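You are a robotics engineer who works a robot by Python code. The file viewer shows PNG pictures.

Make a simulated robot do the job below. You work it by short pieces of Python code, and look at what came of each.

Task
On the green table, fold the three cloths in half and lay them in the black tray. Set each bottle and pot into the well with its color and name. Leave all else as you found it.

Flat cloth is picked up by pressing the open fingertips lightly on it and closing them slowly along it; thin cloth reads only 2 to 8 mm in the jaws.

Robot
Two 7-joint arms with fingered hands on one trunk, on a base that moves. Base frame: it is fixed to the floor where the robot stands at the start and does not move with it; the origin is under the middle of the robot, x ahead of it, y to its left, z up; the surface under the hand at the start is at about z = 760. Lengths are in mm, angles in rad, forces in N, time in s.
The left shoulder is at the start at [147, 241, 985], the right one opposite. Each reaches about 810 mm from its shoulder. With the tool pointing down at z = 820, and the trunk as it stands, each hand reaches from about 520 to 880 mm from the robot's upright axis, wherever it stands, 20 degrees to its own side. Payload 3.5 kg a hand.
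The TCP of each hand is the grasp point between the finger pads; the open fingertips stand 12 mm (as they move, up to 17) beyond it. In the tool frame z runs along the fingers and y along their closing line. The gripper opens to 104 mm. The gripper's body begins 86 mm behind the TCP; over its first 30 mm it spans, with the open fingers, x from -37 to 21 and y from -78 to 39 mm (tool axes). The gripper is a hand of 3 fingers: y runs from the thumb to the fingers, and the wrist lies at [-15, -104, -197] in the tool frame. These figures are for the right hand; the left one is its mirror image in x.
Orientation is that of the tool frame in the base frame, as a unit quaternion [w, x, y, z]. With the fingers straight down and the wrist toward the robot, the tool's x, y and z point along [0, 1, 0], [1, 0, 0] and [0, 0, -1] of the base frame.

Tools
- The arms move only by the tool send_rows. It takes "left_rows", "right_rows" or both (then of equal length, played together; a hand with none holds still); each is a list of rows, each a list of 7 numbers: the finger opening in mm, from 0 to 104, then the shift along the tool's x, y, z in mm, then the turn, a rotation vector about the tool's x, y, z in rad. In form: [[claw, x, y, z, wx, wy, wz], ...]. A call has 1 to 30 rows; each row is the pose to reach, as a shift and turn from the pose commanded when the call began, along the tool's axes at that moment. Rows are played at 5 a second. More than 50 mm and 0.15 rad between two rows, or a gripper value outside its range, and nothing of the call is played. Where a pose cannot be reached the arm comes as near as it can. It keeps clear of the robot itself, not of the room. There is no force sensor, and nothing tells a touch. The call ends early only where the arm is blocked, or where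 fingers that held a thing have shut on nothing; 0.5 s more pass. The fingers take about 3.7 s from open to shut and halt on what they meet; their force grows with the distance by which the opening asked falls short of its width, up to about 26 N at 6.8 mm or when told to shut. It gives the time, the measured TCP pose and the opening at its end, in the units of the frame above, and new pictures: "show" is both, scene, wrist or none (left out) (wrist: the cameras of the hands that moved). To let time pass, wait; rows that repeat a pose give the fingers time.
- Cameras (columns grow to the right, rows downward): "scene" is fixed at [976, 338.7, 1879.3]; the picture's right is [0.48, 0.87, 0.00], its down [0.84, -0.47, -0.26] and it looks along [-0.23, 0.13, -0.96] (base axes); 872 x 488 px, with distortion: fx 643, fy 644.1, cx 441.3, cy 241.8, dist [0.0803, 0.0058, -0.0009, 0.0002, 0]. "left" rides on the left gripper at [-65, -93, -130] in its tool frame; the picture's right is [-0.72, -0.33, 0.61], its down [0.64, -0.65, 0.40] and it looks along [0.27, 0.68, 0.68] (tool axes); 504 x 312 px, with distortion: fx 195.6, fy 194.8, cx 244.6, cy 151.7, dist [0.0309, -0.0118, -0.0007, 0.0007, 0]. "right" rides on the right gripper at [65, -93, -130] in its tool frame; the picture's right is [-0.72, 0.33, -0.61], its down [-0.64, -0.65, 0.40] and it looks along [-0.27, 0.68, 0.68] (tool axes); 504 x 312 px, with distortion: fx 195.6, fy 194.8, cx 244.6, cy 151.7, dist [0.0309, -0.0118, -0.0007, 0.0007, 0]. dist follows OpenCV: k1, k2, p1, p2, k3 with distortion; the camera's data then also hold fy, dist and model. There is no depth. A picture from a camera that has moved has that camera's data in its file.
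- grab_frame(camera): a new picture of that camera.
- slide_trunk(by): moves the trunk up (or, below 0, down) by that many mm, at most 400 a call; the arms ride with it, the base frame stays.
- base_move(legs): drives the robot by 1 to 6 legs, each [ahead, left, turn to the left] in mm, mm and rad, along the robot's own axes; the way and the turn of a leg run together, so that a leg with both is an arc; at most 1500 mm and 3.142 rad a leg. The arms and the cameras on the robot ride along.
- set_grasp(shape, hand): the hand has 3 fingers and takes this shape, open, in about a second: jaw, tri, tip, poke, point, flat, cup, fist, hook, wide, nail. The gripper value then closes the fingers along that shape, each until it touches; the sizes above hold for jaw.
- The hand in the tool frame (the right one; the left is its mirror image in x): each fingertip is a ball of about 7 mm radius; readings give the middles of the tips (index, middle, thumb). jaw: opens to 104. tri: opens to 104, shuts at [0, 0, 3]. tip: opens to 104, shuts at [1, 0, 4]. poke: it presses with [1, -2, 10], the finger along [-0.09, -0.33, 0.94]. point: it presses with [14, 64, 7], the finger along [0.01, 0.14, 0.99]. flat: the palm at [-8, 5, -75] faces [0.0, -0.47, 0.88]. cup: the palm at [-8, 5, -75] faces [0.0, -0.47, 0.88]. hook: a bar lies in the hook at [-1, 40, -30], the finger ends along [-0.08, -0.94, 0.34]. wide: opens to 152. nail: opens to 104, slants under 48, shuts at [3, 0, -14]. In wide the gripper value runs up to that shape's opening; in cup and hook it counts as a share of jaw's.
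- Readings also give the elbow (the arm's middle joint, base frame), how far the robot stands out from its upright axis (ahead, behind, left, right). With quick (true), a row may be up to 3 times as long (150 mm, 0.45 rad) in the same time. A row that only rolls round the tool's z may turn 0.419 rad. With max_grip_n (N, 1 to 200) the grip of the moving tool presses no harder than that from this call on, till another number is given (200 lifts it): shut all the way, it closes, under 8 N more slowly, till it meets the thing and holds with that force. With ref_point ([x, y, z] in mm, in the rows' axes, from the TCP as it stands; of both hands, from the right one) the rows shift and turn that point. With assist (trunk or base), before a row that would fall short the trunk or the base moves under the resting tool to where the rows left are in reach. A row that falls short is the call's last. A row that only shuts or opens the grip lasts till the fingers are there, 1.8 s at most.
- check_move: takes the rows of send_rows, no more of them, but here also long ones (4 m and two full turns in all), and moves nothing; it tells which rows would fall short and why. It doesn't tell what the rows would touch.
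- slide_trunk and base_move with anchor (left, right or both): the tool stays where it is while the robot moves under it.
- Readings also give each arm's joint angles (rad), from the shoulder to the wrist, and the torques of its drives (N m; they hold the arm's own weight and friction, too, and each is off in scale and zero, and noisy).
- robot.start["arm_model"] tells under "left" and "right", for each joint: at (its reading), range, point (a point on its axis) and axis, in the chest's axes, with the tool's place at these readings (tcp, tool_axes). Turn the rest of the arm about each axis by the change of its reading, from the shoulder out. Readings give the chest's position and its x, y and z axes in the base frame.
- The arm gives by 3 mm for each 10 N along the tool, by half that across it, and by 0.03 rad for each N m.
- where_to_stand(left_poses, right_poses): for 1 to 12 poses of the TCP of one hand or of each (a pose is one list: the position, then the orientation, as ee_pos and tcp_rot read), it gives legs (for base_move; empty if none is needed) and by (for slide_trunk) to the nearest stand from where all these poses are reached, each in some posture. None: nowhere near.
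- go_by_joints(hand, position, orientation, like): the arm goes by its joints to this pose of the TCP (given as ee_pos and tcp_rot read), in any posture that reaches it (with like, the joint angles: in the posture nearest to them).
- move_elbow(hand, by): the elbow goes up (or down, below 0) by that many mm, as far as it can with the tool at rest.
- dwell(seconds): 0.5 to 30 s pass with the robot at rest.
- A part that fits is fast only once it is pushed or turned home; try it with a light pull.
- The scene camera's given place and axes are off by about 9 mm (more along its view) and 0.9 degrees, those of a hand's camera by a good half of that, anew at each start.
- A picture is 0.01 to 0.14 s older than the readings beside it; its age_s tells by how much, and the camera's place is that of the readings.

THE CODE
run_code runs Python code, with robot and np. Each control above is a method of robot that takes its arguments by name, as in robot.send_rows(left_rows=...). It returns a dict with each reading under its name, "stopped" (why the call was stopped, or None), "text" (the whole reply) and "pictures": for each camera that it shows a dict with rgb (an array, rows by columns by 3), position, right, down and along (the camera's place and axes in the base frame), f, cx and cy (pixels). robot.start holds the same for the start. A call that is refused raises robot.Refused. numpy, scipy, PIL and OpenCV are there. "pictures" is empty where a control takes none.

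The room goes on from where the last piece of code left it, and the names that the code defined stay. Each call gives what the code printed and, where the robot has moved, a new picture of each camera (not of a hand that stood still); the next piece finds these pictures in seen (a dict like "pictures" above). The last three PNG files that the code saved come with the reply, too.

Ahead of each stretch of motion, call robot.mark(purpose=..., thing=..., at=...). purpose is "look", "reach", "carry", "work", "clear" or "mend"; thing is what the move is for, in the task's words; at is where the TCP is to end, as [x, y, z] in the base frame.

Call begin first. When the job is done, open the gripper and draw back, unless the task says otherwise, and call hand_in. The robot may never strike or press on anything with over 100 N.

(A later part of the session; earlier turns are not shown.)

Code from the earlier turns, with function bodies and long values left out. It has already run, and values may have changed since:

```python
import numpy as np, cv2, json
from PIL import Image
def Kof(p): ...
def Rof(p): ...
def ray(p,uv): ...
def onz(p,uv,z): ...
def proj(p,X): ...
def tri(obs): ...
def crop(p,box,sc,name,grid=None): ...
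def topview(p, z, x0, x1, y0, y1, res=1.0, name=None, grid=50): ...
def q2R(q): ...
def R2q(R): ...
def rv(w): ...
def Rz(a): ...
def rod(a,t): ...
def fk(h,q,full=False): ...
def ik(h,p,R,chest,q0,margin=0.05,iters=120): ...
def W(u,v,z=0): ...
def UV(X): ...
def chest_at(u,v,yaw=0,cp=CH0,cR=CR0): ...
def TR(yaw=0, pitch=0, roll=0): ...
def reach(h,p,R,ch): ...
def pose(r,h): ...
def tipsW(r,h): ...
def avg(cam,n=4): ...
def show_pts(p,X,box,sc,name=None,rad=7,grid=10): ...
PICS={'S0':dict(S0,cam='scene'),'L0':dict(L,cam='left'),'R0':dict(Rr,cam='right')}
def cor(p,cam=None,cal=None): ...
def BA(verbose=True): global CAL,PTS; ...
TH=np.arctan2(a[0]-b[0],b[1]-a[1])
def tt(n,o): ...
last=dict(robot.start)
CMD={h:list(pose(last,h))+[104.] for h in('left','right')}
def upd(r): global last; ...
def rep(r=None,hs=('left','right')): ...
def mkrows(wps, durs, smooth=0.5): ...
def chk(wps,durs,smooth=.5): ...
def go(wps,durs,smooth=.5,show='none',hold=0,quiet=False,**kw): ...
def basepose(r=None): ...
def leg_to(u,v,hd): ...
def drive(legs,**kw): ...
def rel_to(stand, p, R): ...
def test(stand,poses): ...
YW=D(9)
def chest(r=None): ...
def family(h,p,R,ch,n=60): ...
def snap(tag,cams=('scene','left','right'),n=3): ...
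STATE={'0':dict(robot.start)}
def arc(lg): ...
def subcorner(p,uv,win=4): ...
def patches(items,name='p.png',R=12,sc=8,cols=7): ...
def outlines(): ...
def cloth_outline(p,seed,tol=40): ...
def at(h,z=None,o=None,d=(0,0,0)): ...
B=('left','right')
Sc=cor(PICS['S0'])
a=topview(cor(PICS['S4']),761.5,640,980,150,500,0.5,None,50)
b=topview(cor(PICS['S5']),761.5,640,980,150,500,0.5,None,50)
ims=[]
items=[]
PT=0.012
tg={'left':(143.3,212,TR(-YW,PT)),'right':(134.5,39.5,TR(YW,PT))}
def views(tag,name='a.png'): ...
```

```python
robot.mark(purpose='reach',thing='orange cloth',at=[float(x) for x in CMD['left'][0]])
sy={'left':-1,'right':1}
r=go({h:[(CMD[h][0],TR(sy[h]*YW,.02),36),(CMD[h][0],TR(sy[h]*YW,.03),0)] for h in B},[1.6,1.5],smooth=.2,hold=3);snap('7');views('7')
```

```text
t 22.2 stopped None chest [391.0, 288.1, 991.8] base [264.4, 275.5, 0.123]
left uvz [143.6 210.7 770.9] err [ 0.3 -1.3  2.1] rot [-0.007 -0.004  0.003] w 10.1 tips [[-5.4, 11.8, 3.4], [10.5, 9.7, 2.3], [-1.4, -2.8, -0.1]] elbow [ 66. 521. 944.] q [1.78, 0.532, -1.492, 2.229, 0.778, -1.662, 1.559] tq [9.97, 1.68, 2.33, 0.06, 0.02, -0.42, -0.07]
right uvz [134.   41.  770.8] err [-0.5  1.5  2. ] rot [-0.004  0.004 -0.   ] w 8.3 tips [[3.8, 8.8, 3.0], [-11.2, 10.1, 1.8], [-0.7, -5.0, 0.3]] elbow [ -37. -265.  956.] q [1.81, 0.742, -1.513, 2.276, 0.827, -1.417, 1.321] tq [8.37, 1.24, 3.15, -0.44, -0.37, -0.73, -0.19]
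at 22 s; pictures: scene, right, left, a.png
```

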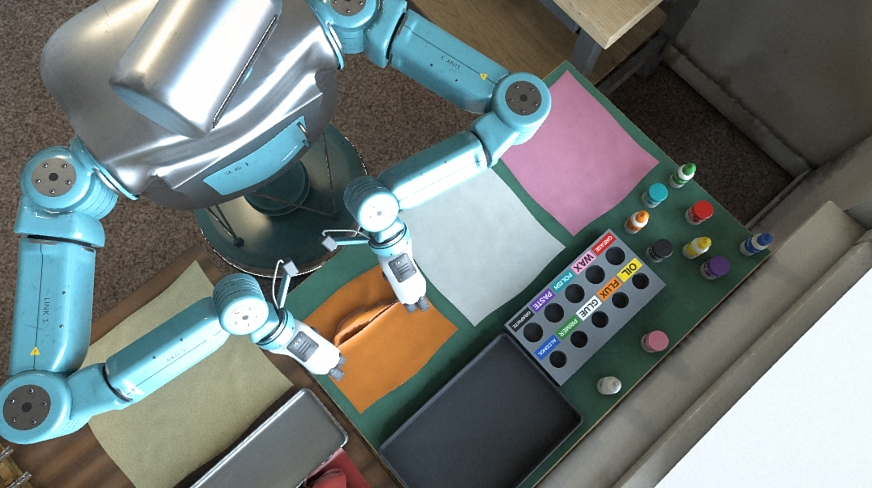

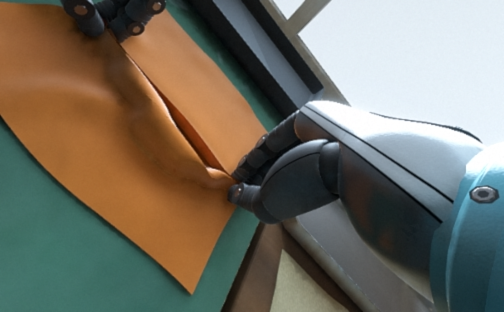

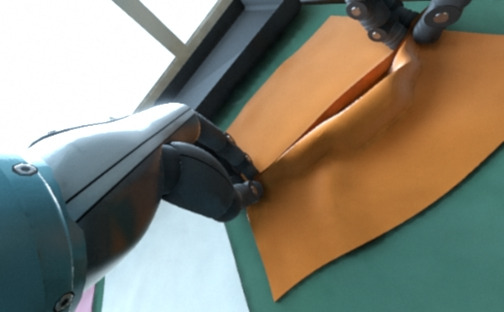

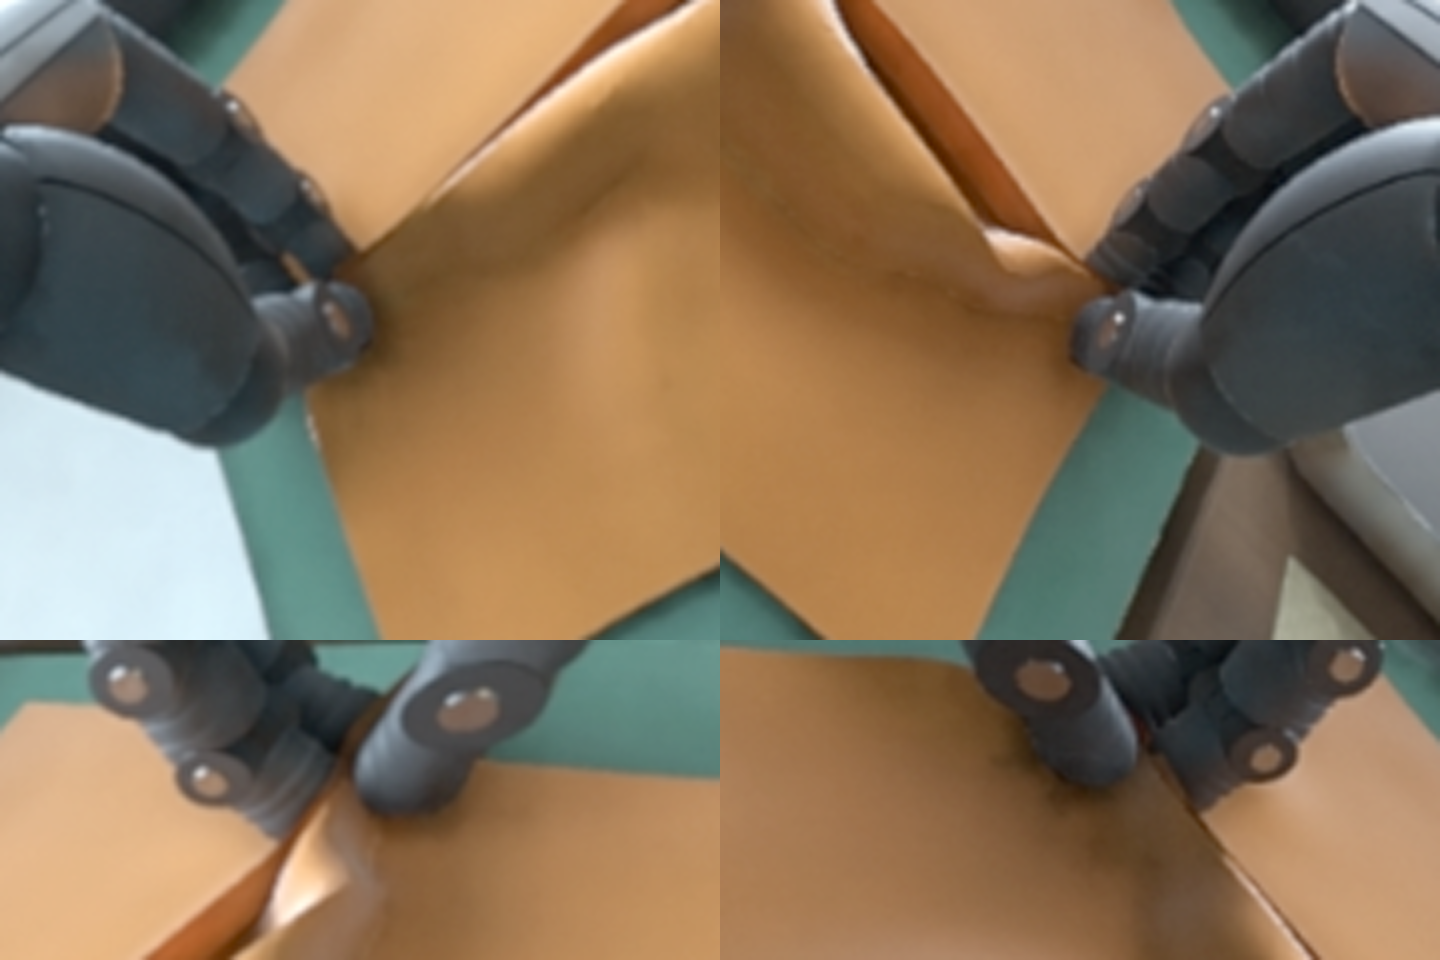

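```python
items=[]
for k,n,uv in[('L7','nl',(275,303)),('R7','nr',(193,295)),('L7','fr',(330,15)),('R7','fl',(165,12)),('S7','fl',(458,328)),('S7','fr',(360,413)),('S7','nr',(304,323))]:
    p=cor(PICS[k]);s_=subcorner(p,uv);print(k,n,UV(onz(p,s_,761.5)).round(1));items.append((k+n,p,[np.array(uv),s_]))
patches(items,cols=4)
crop(PICS['S7'],(280,240,480,430),6,'a.png')
Image.fromarray(np.vstack([crop(PICS['L7'],(200,0,504,200),4,None),crop(PICS['R7'],(0,0,304,220),4,None)])).save('b.png')
```

```text
L7 nl [ 67.9 244.8 761.5]
R7 nr [ 55.8  24.  761.5]
L7 fr [241.3  20.1 761.5]
R7 fl [246.  234.1 761.5]
S7 fl [246.7 238.7 761.5]
S7 fr [241.2  20.3 761.5]
S7 nr [ 56.7  43.8 761.5]
at 22 s; pictures: p.png, a.png, b.png
```

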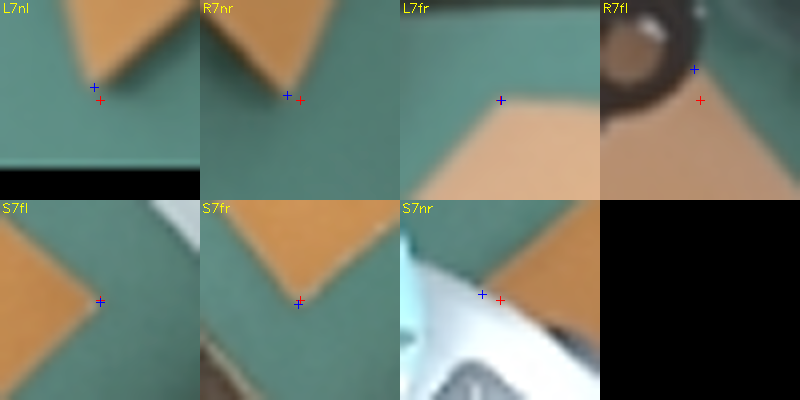

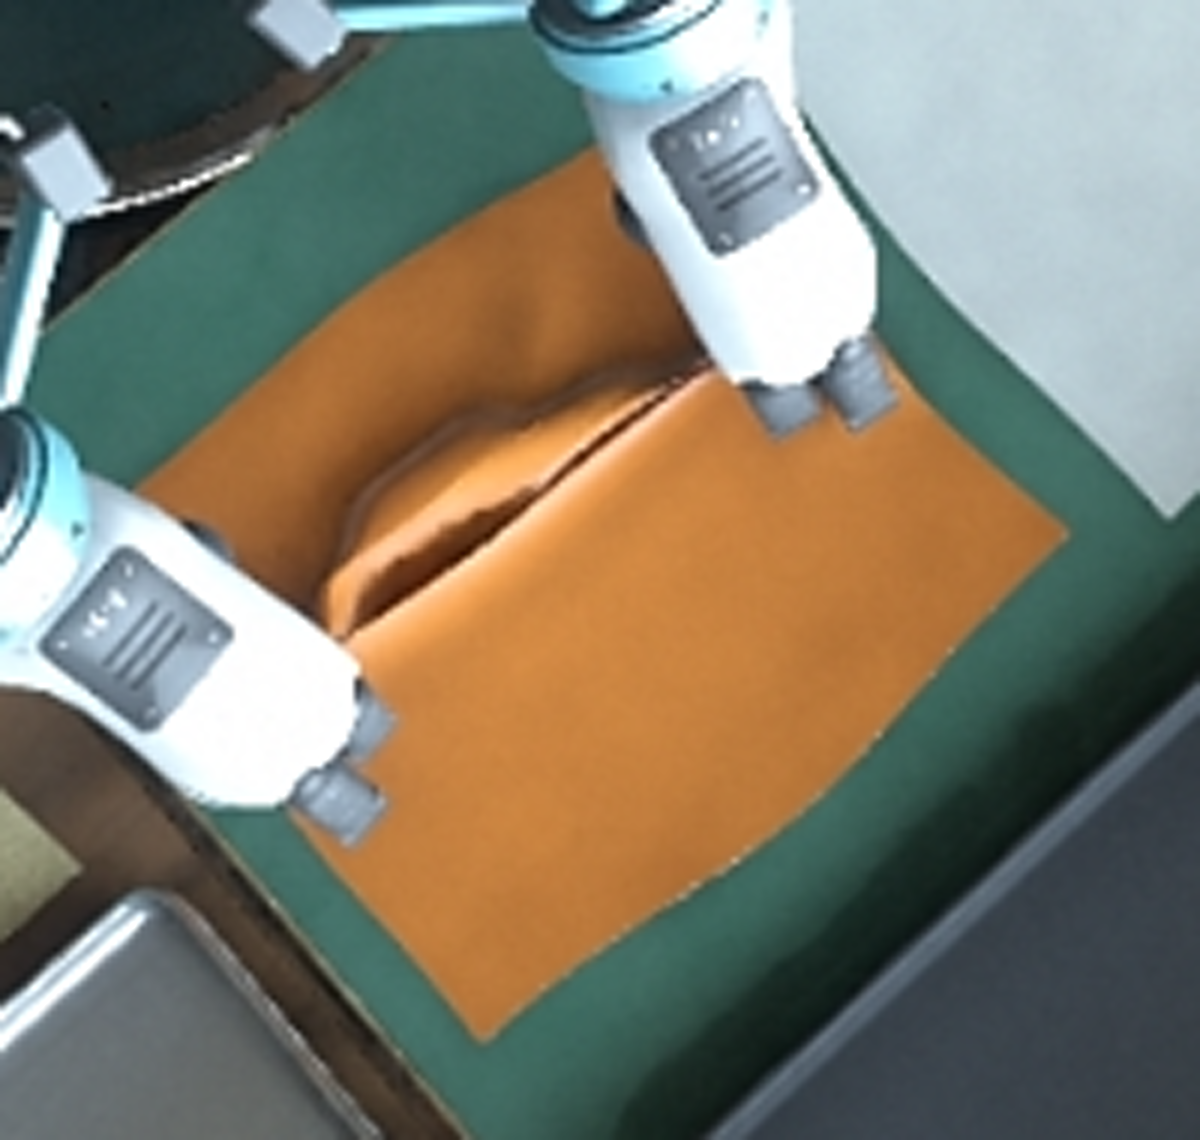

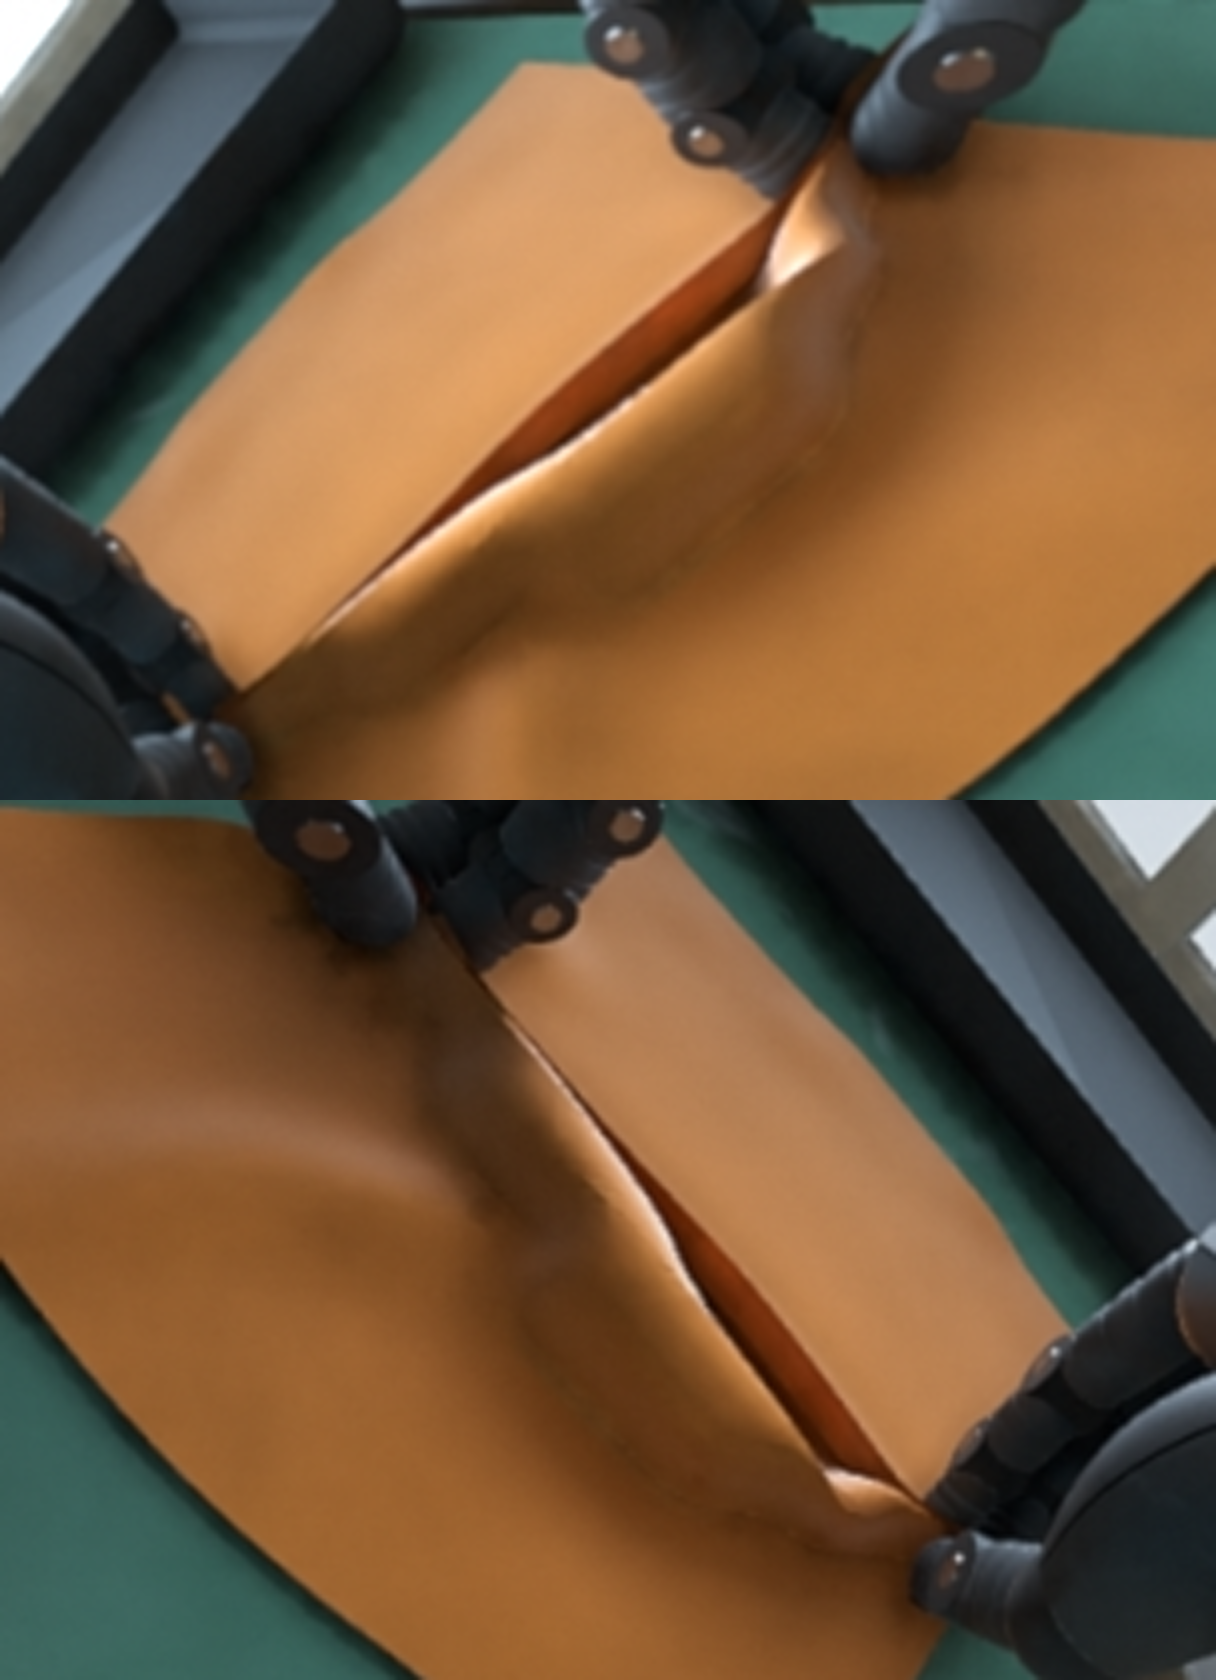

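```python
robot.mark(purpose='mend',thing='orange cloth',at=[float(x) for x in CMD['left'][0]])
for h in B: CMD[h][2]=4
r=go({h:[(at(h,769.3)[0],TR(sy[h]*YW,.01),70)] for h in B},[2.8],smooth=.2,hold=1);snap('8');views('8')
```

```text
t 26.4 stopped None chest [389.9, 287.8, 992.0] base [264.1, 275.4, 0.123]
left uvz [141.9 211.8 772.7] err [-1.4 -0.2  3.4] rot [-0.001 -0.    -0.003] w 61.6 tips [[-6.4, 32.5, 3.6], [11.3, 39.8, 4.7], [-0.4, -38.4, 3.5]] elbow [ 66. 520. 946.] q [1.784, 0.531, -1.478, 2.215, 0.817, -1.667, 1.546] tq [9.78, 1.26, 2.89, -0.56, -0.42, 0.08, -0.01]
right uvz [132.1  39.9 772.1] err [-2.4  0.4  2.8] rot [ 0.004  0.002 -0.002] w 64.0 tips [[5.8, 34.0, 4.0], [-10.8, 38.0, 2.9], [-1.1, -42.1, 2.8]] elbow [ -36. -264.  958.] q [1.819, 0.737, -1.506, 2.26, 0.869, -1.422, 1.302] tq [9.44, 0.89, 4.18, -1.14, -1.15, 0.14, -0.01]
at 27 s; pictures: scene, right, left, a.png
```

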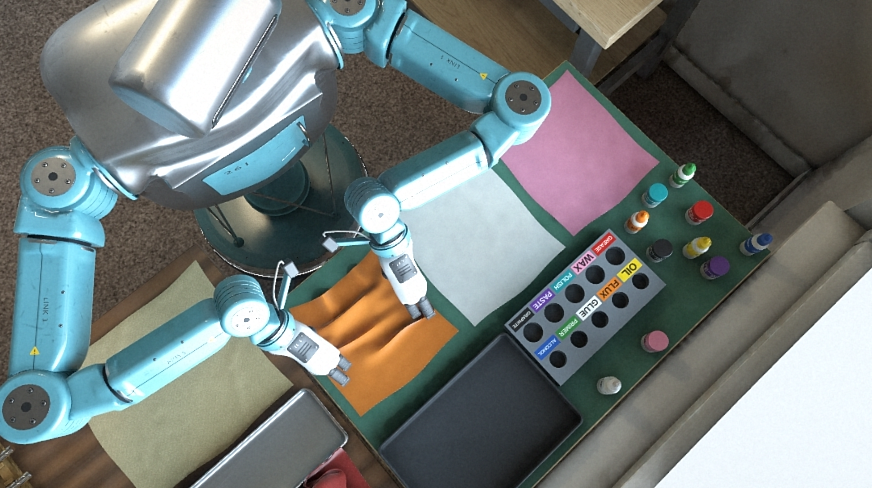

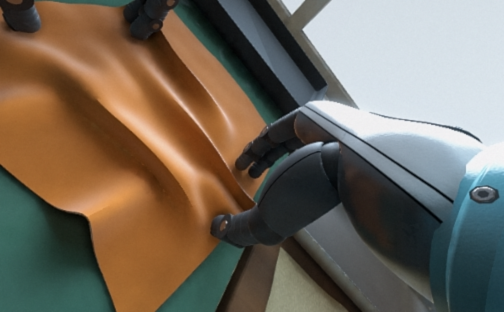

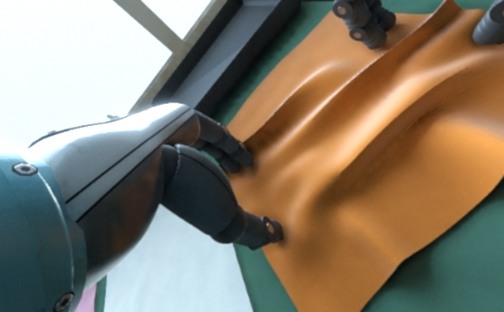

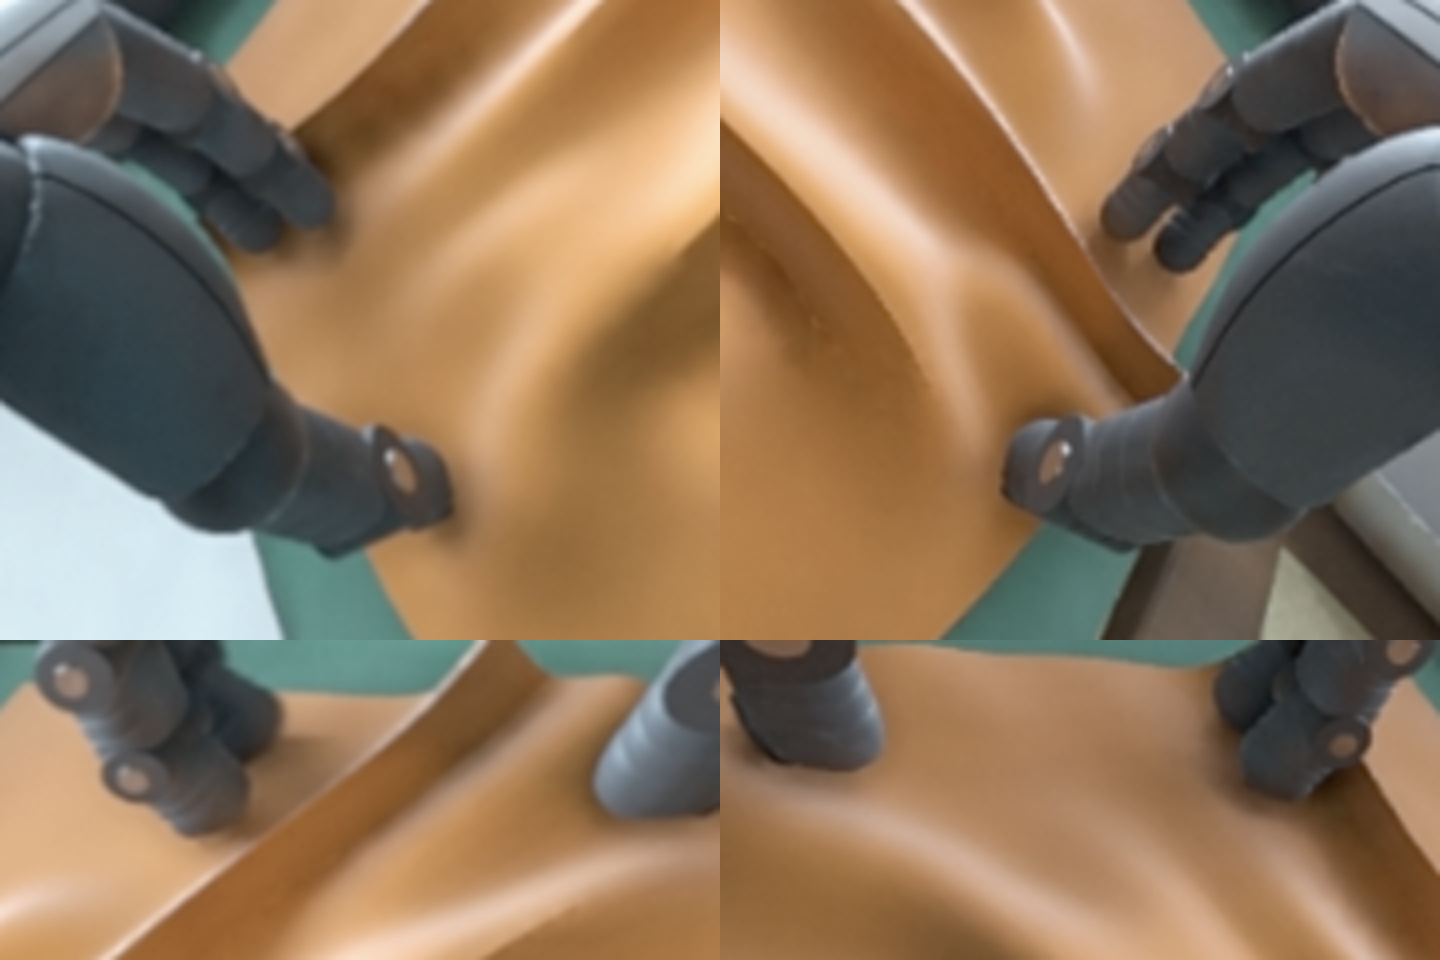

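```python
def tabview(p,z,u0,u1,v0,v1,res=.5,grid=25):
    # top view in the table frame
    q=dict(p);R=Rz(TH);q['position']=UV(p['position'])
    for k in('right','down','along'):q[k]=np.array(p[k])@R
    return topview(q,z,u0,u1,v0,v1,res,None,grid)
def three(tag,z=761.5,box=(-10,300,-10,280),name='a.png',res=.5):
    Image.fromarray(np.hstack([tabview(cor(PICS[c+tag]),z,*box,res) for c in 'SLR' if c+tag in PICS])).save(name)
three('8')
for h in B: print(h,UV(tipsW(last,h)).round(1).tolist())
Image.fromarray(np.hstack([crop(PICS['L8'],(200,0,504,312),3,None),crop(PICS['R8'],(0,0,304,312),3,None)])).save('b.png')
```

```text
left [[173.1, 200.4, 769.5], [183.1, 216.8, 768.4], [104.0, 217.3, 768.8]]
right [[164.8, 51.1, 768.3], [171.4, 35.3, 769.4], [90.7, 32.2, 769.0]]
at 27 s; pictures: a.png, b.png
```

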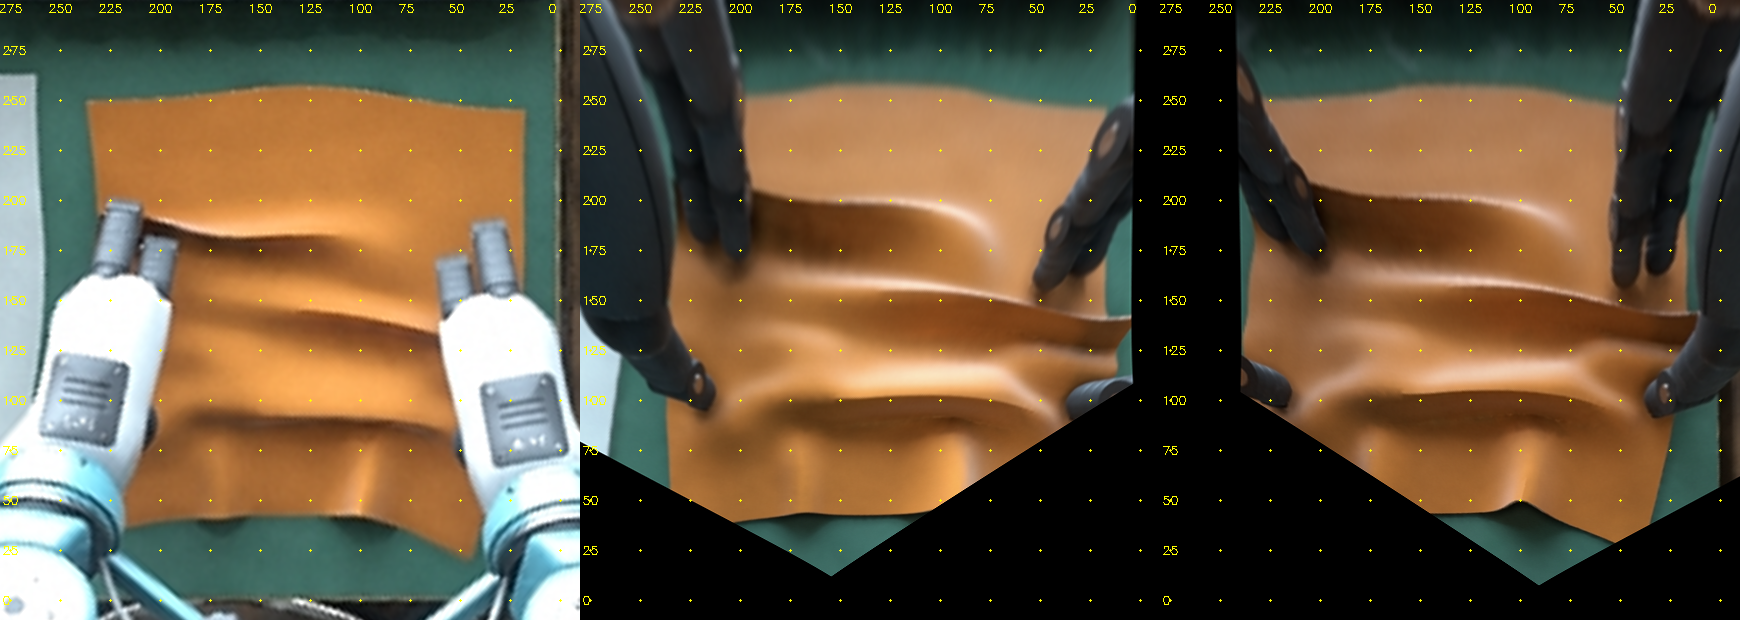

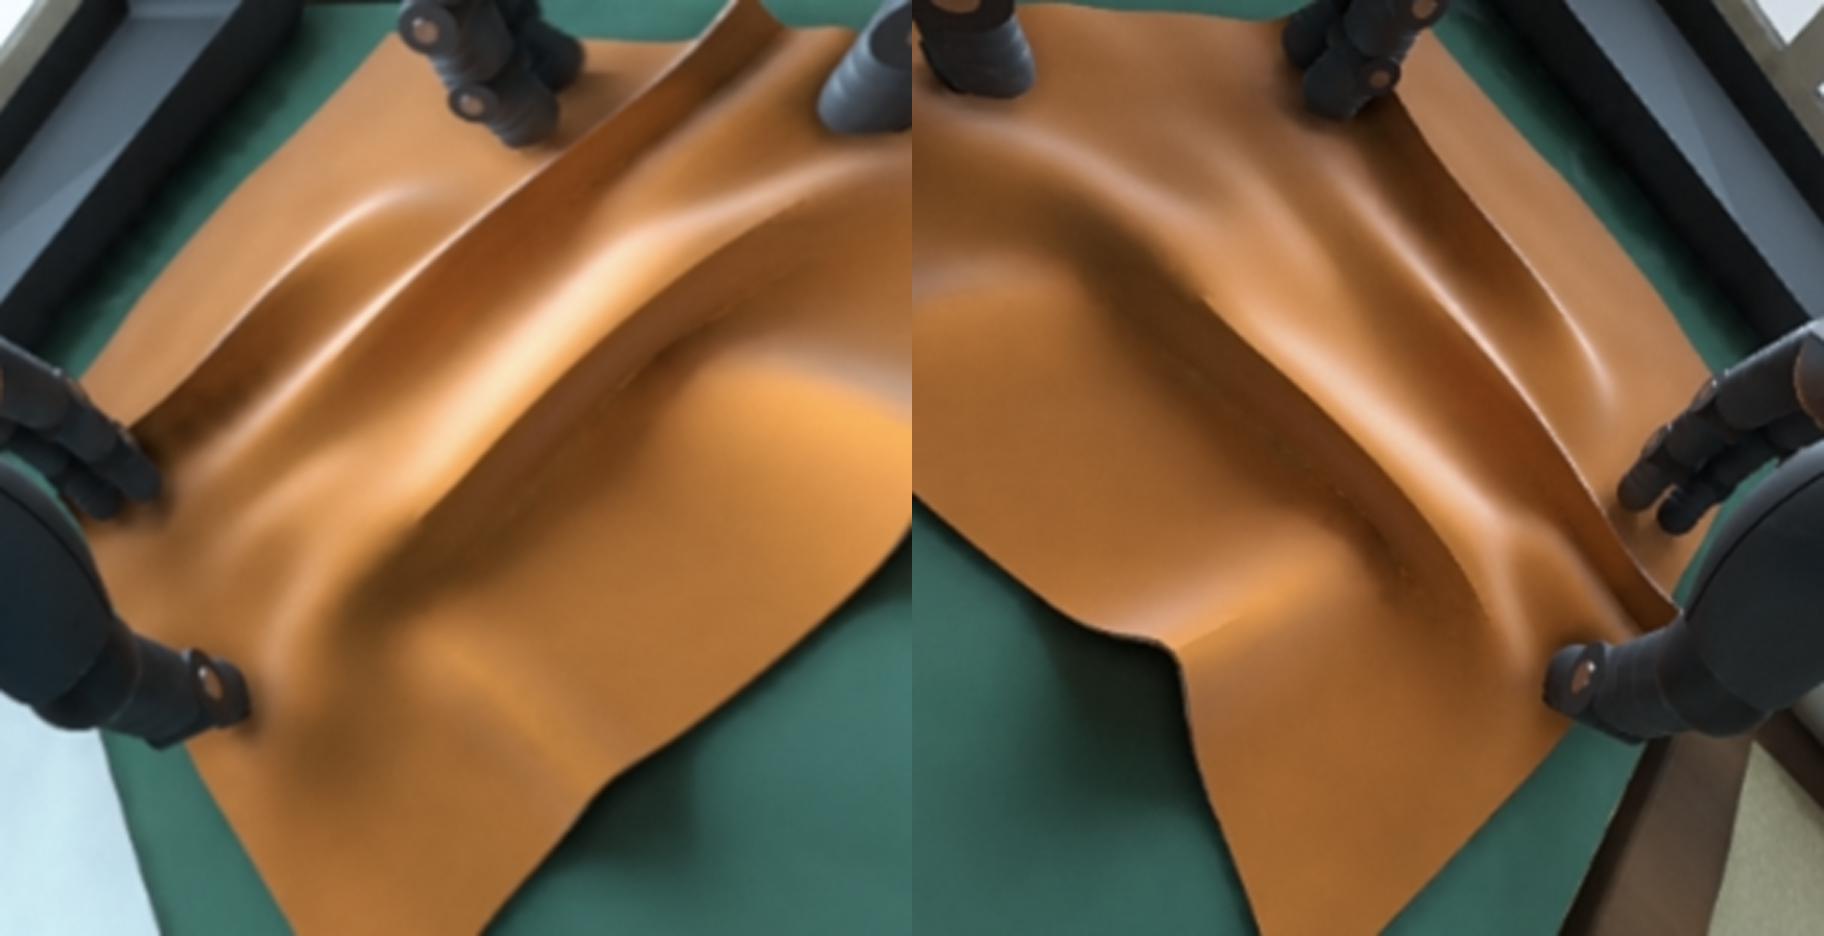

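```python
robot.mark(purpose='mend',thing='orange cloth',at=[float(x) for x in W(260,207,773)])
vv={'left':208,'right':46}
for h in B: CMD[h][2]=last[h+'_width']
wp={h:[at(h,798,o=58),(W(222,vv[h],798),TR(sy[h]*YW,.25),16),(W(226,vv[h],773.3),TR(sy[h]*YW,.25),12)] for h in B}
r=go(wp,[0.5,1.5,0.8],smooth=.4);snap('9')
for h in B: print(h,UV(tipsW(last,h)).round(1).tolist())
three('9');views('9','b.png')
```

```text
t 30.7 stopped None chest [391.3, 288.2, 992.2] base [264.4, 275.5, 0.123]
left uvz [227.  207.4 775. ] err [ 1.  -0.6  1.7] rot [-0.003  0.005 -0.   ] w 12.2 tips [[-5.4, 12.8, 4.9], [11.0, 13.2, 3.6], [0.6, -12.2, 1.9]] elbow [ 64. 525. 942.] q [1.777, 0.543, -1.553, 2.066, 0.524, -1.489, 1.492] tq [11.25, 0.95, 3.53, 0.01, -0.08, 0.08, -0.04]
right uvz [226.1  46.4 773.3] err [0.1 0.4 0. ] rot [-0.004 -0.001  0.001] w 12.5 tips [[6.2, 11.9, 4.7], [-11.0, 12.7, 3.2], [1.1, -9.1, 0.8]] elbow [ -27. -250.  940.] q [1.752, 0.681, -1.52, 2.053, 0.569, -1.227, 1.271] tq [10.84, 0.11, 4.84, 1.2, -0.04, 0.04, 0.01]
left [[239.6, 199.9, 773.4], [242.2, 216.1, 774.9], [215.9, 209.8, 770.1]]
right [[237.7, 54.5, 771.7], [240.8, 37.6, 773.4], [217.5, 46.2, 770.2]]
at 31 s; pictures: scene, right, left, a.png, b.png
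```

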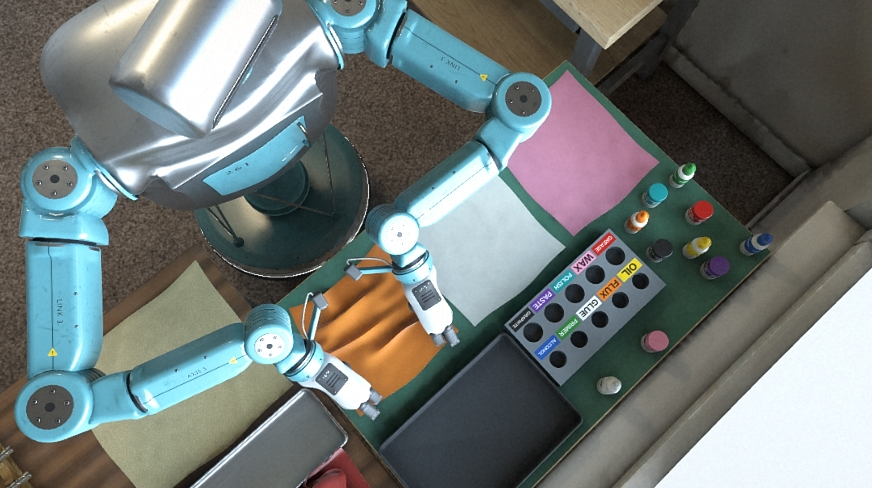

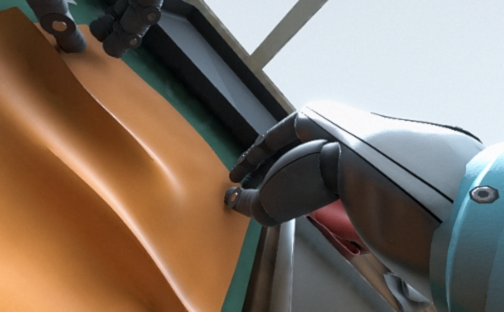

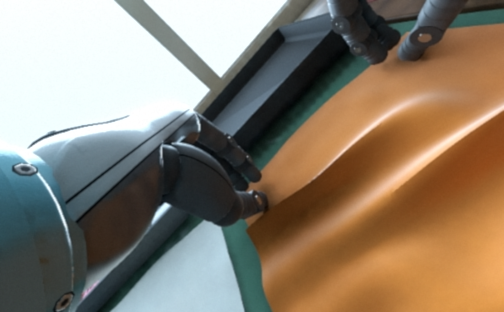

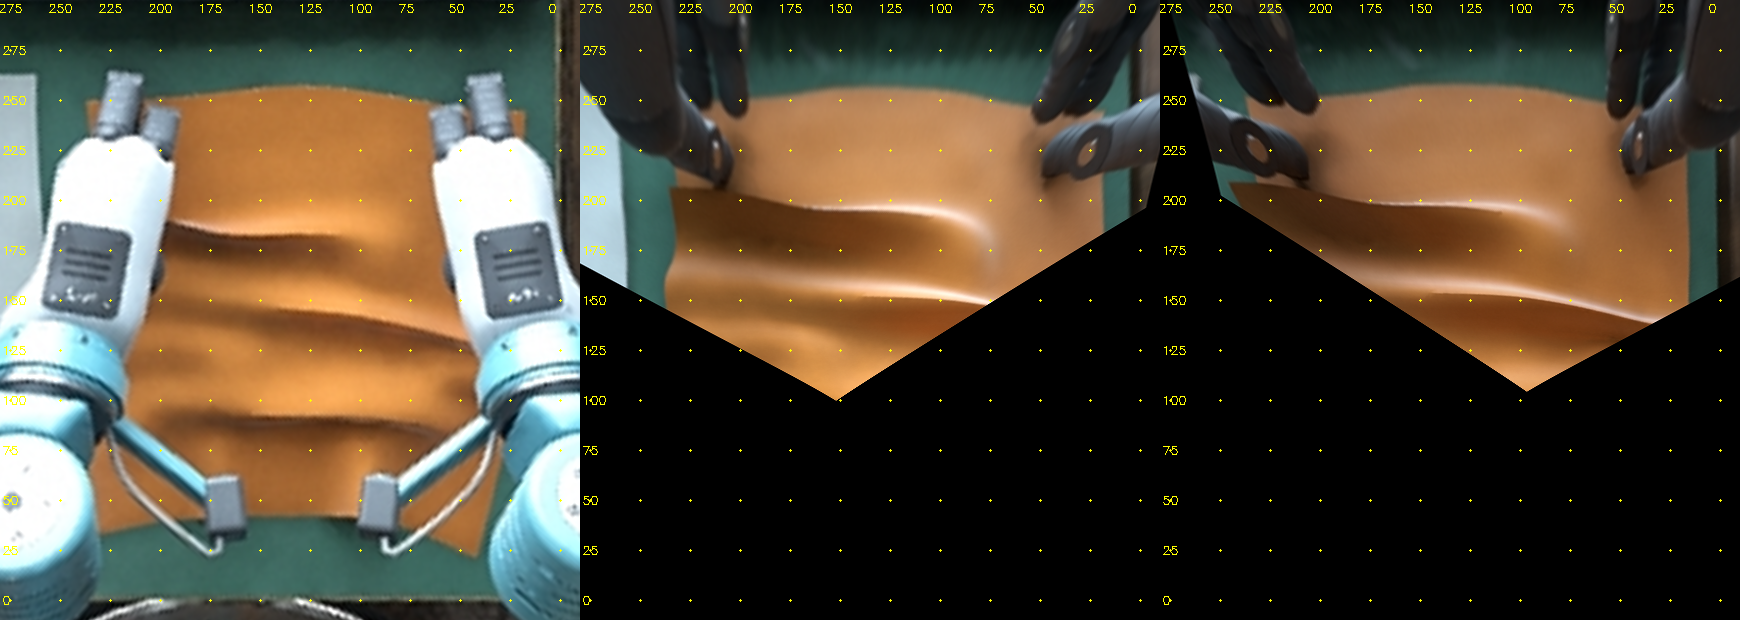

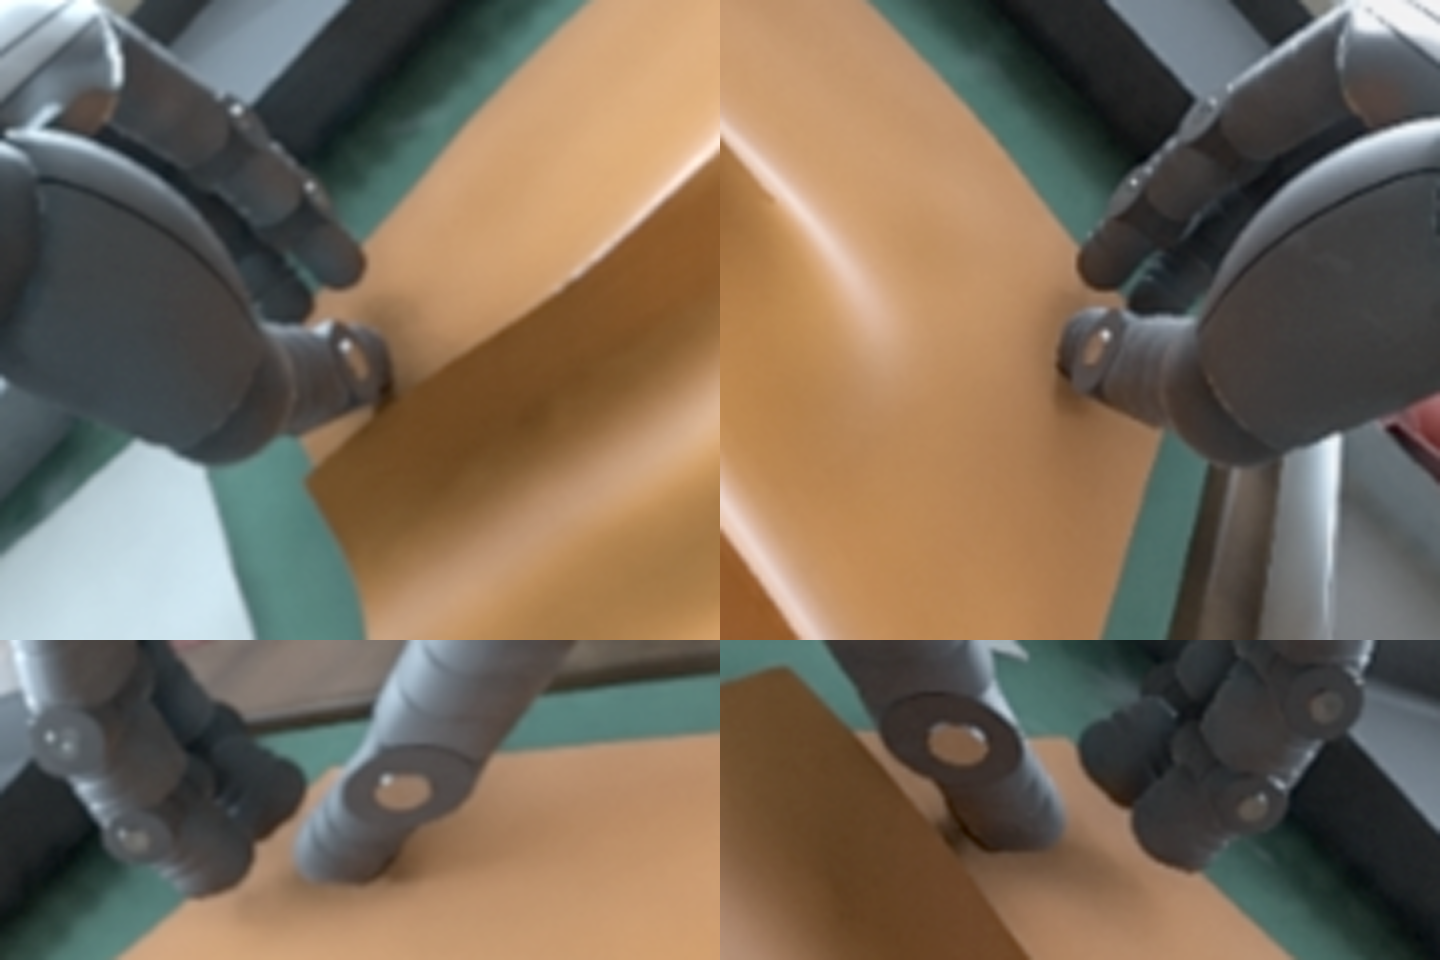

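```python
zz={'left':773.3,'right':771.8}
r=go({h:[at(h,zz[h]),at(h,zz[h],d=(35,-sy[h]*2,0))] for h in B},[0.2,1.2],smooth=.3);snap('10')
for h in B: print(h,UV(tipsW(last,h)).round(1).tolist())
three('10')
```

```text
t 33.0 stopped None chest [391.7, 288.1, 991.1] base [264.5, 275.5, 0.123]
left uvz [261.3 208.9 775. ] err [ 0.3 -1.1  1.7] rot [-0.003 -0.001  0.002] w 11.4 tips [[-5.4, 12.8, 4.9], [11.0, 13.2, 3.6], [0.7, -10.7, 2.6]] elbow [ 65. 523. 941.] q [1.778, 0.538, -1.532, 1.943, 0.545, -1.389, 1.415] tq [13.11, 1.13, 4.01, -0.5, -0.59, -0.1, 0.02]
right uvz [260.1  44.5 772.5] err [-0.9  0.5  0.7] rot [ 0.003  0.002 -0.001] w 11.7 tips [[6.0, 12.7, 4.2], [-11.0, 12.7, 3.2], [-1.6, -6.9, 0.3]] elbow [ -18. -240.  944.] q [1.782, 0.639, -1.532, 1.906, 0.62, -1.141, 1.211] tq [11.02, 1.3, 4.87, 0.56, -0.75, 0.06, 0.0]
left [[273.9, 201.4, 773.5], [276.5, 217.6, 774.8], [251.8, 211.1, 769.8]]
right [[272.3, 52.5, 771.5], [274.8, 35.7, 772.5], [253.8, 41.9, 770.5]]
at 33 s; pictures: scene, right, left, a.png
```

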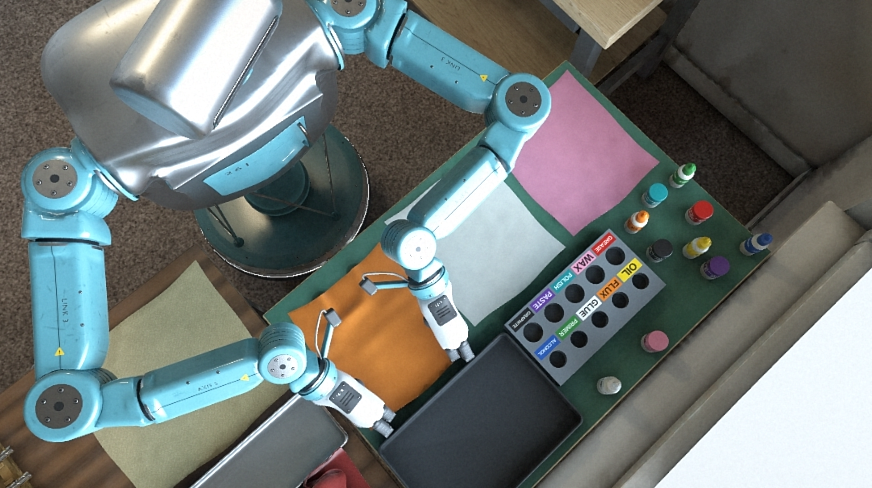

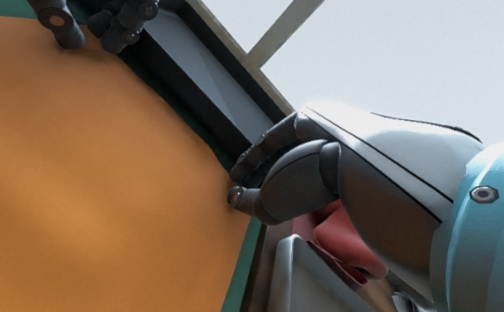

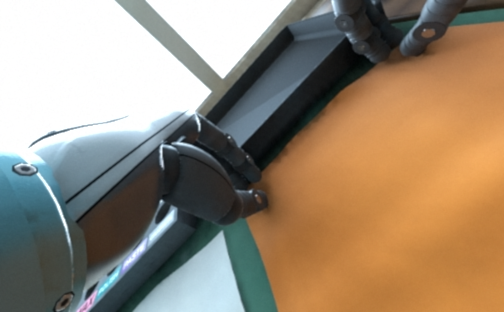

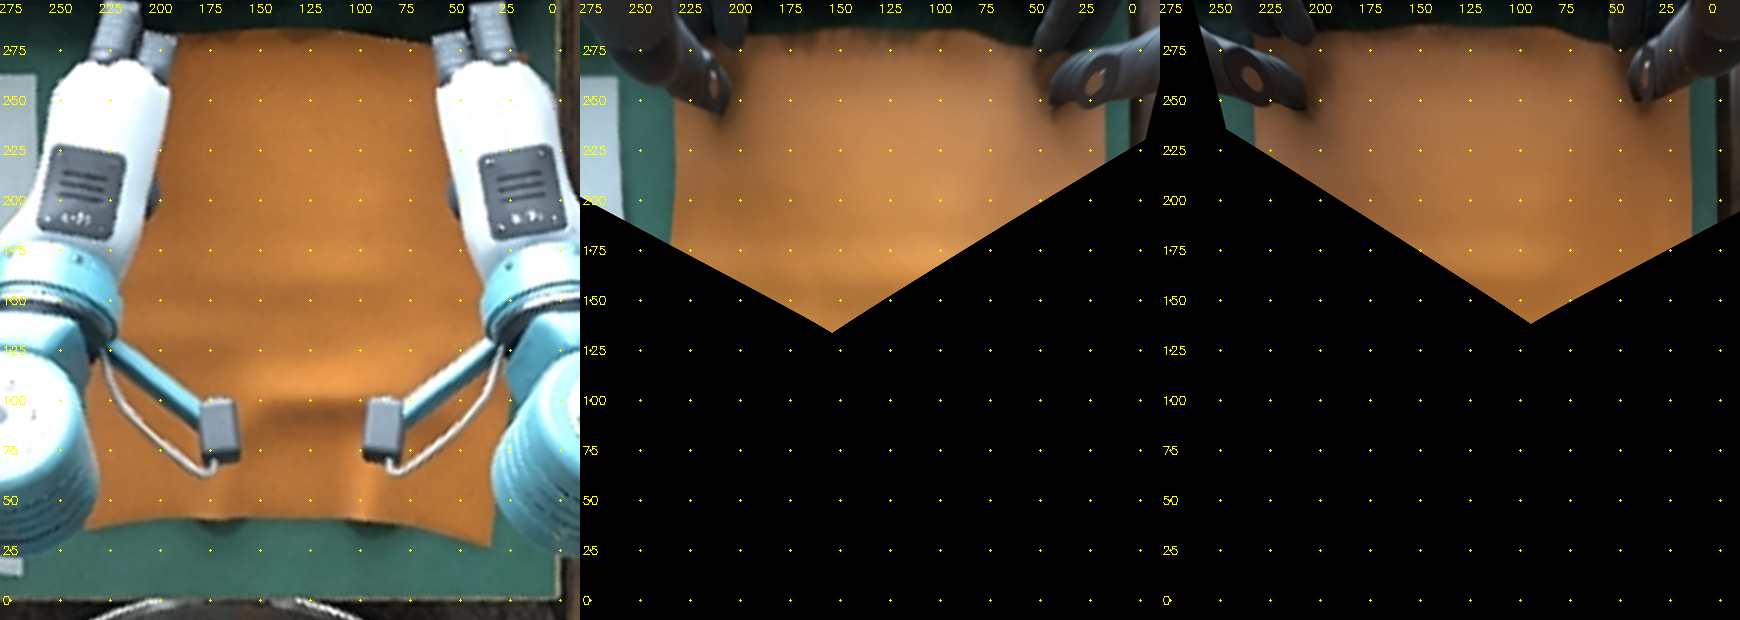

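```python
cc={'left':(165,211),'right':(156.5,42)}
robot.mark(purpose='reach',thing='orange cloth',at=[float(x) for x in W(*cc['left'],772)])
wp={h:[at(h,786,d=(-4,0,0),o=14),(W(*cc[h],786),TR(sy[h]*YW,.024),44),(W(*cc[h],769.6),TR(sy[h]*YW,.024),44)] for h in B}
r=go(wp,[0.4,1.2,0.7],smooth=.4);snap('11')
for h in B: print(h,UV(tipsW(last,h)).round(1).tolist())
three('11');views('11','b.png')
```

```text
t 36.1 stopped None chest [390.3, 288.0, 992.9] base [264.4, 275.5, 0.123]
left uvz [165.3 210.7 773. ] err [ 0.3 -0.3  3.4] rot [-0.006  0.001 -0.   ] w 42.9 tips [[-5.6, 29.1, 3.8], [11.1, 29.0, 4.0], [1.0, -29.5, 3.0]] elbow [ 66. 521. 950.] q [1.796, 0.532, -1.492, 2.147, 0.798, -1.607, 1.501] tq [10.61, -0.13, 3.03, -0.33, 0.11, 0.03, -0.07]
right uvz [156.   42.1 773.2] err [-0.5  0.1  3.6] rot [-0.004  0.002  0.001] w 43.7 tips [[5.8, 28.9, 3.9], [-10.9, 28.7, 3.8], [-1.4, -30.5, 3.0]] elbow [ -32. -257.  959.] q [1.819, 0.712, -1.511, 2.182, 0.853, -1.382, 1.269] tq [7.29, 0.26, 2.8, 0.12, 0.1, 0.09, 0.06]
left [[193.3, 200.6, 770.1], [195.8, 217.1, 769.9], [136.4, 216.2, 769.1]]
right [[183.7, 52.3, 770.1], [186.1, 35.8, 770.2], [126.2, 36.0, 769.4]]
at 36 s; pictures: scene, right, left, a.png, b.png
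```

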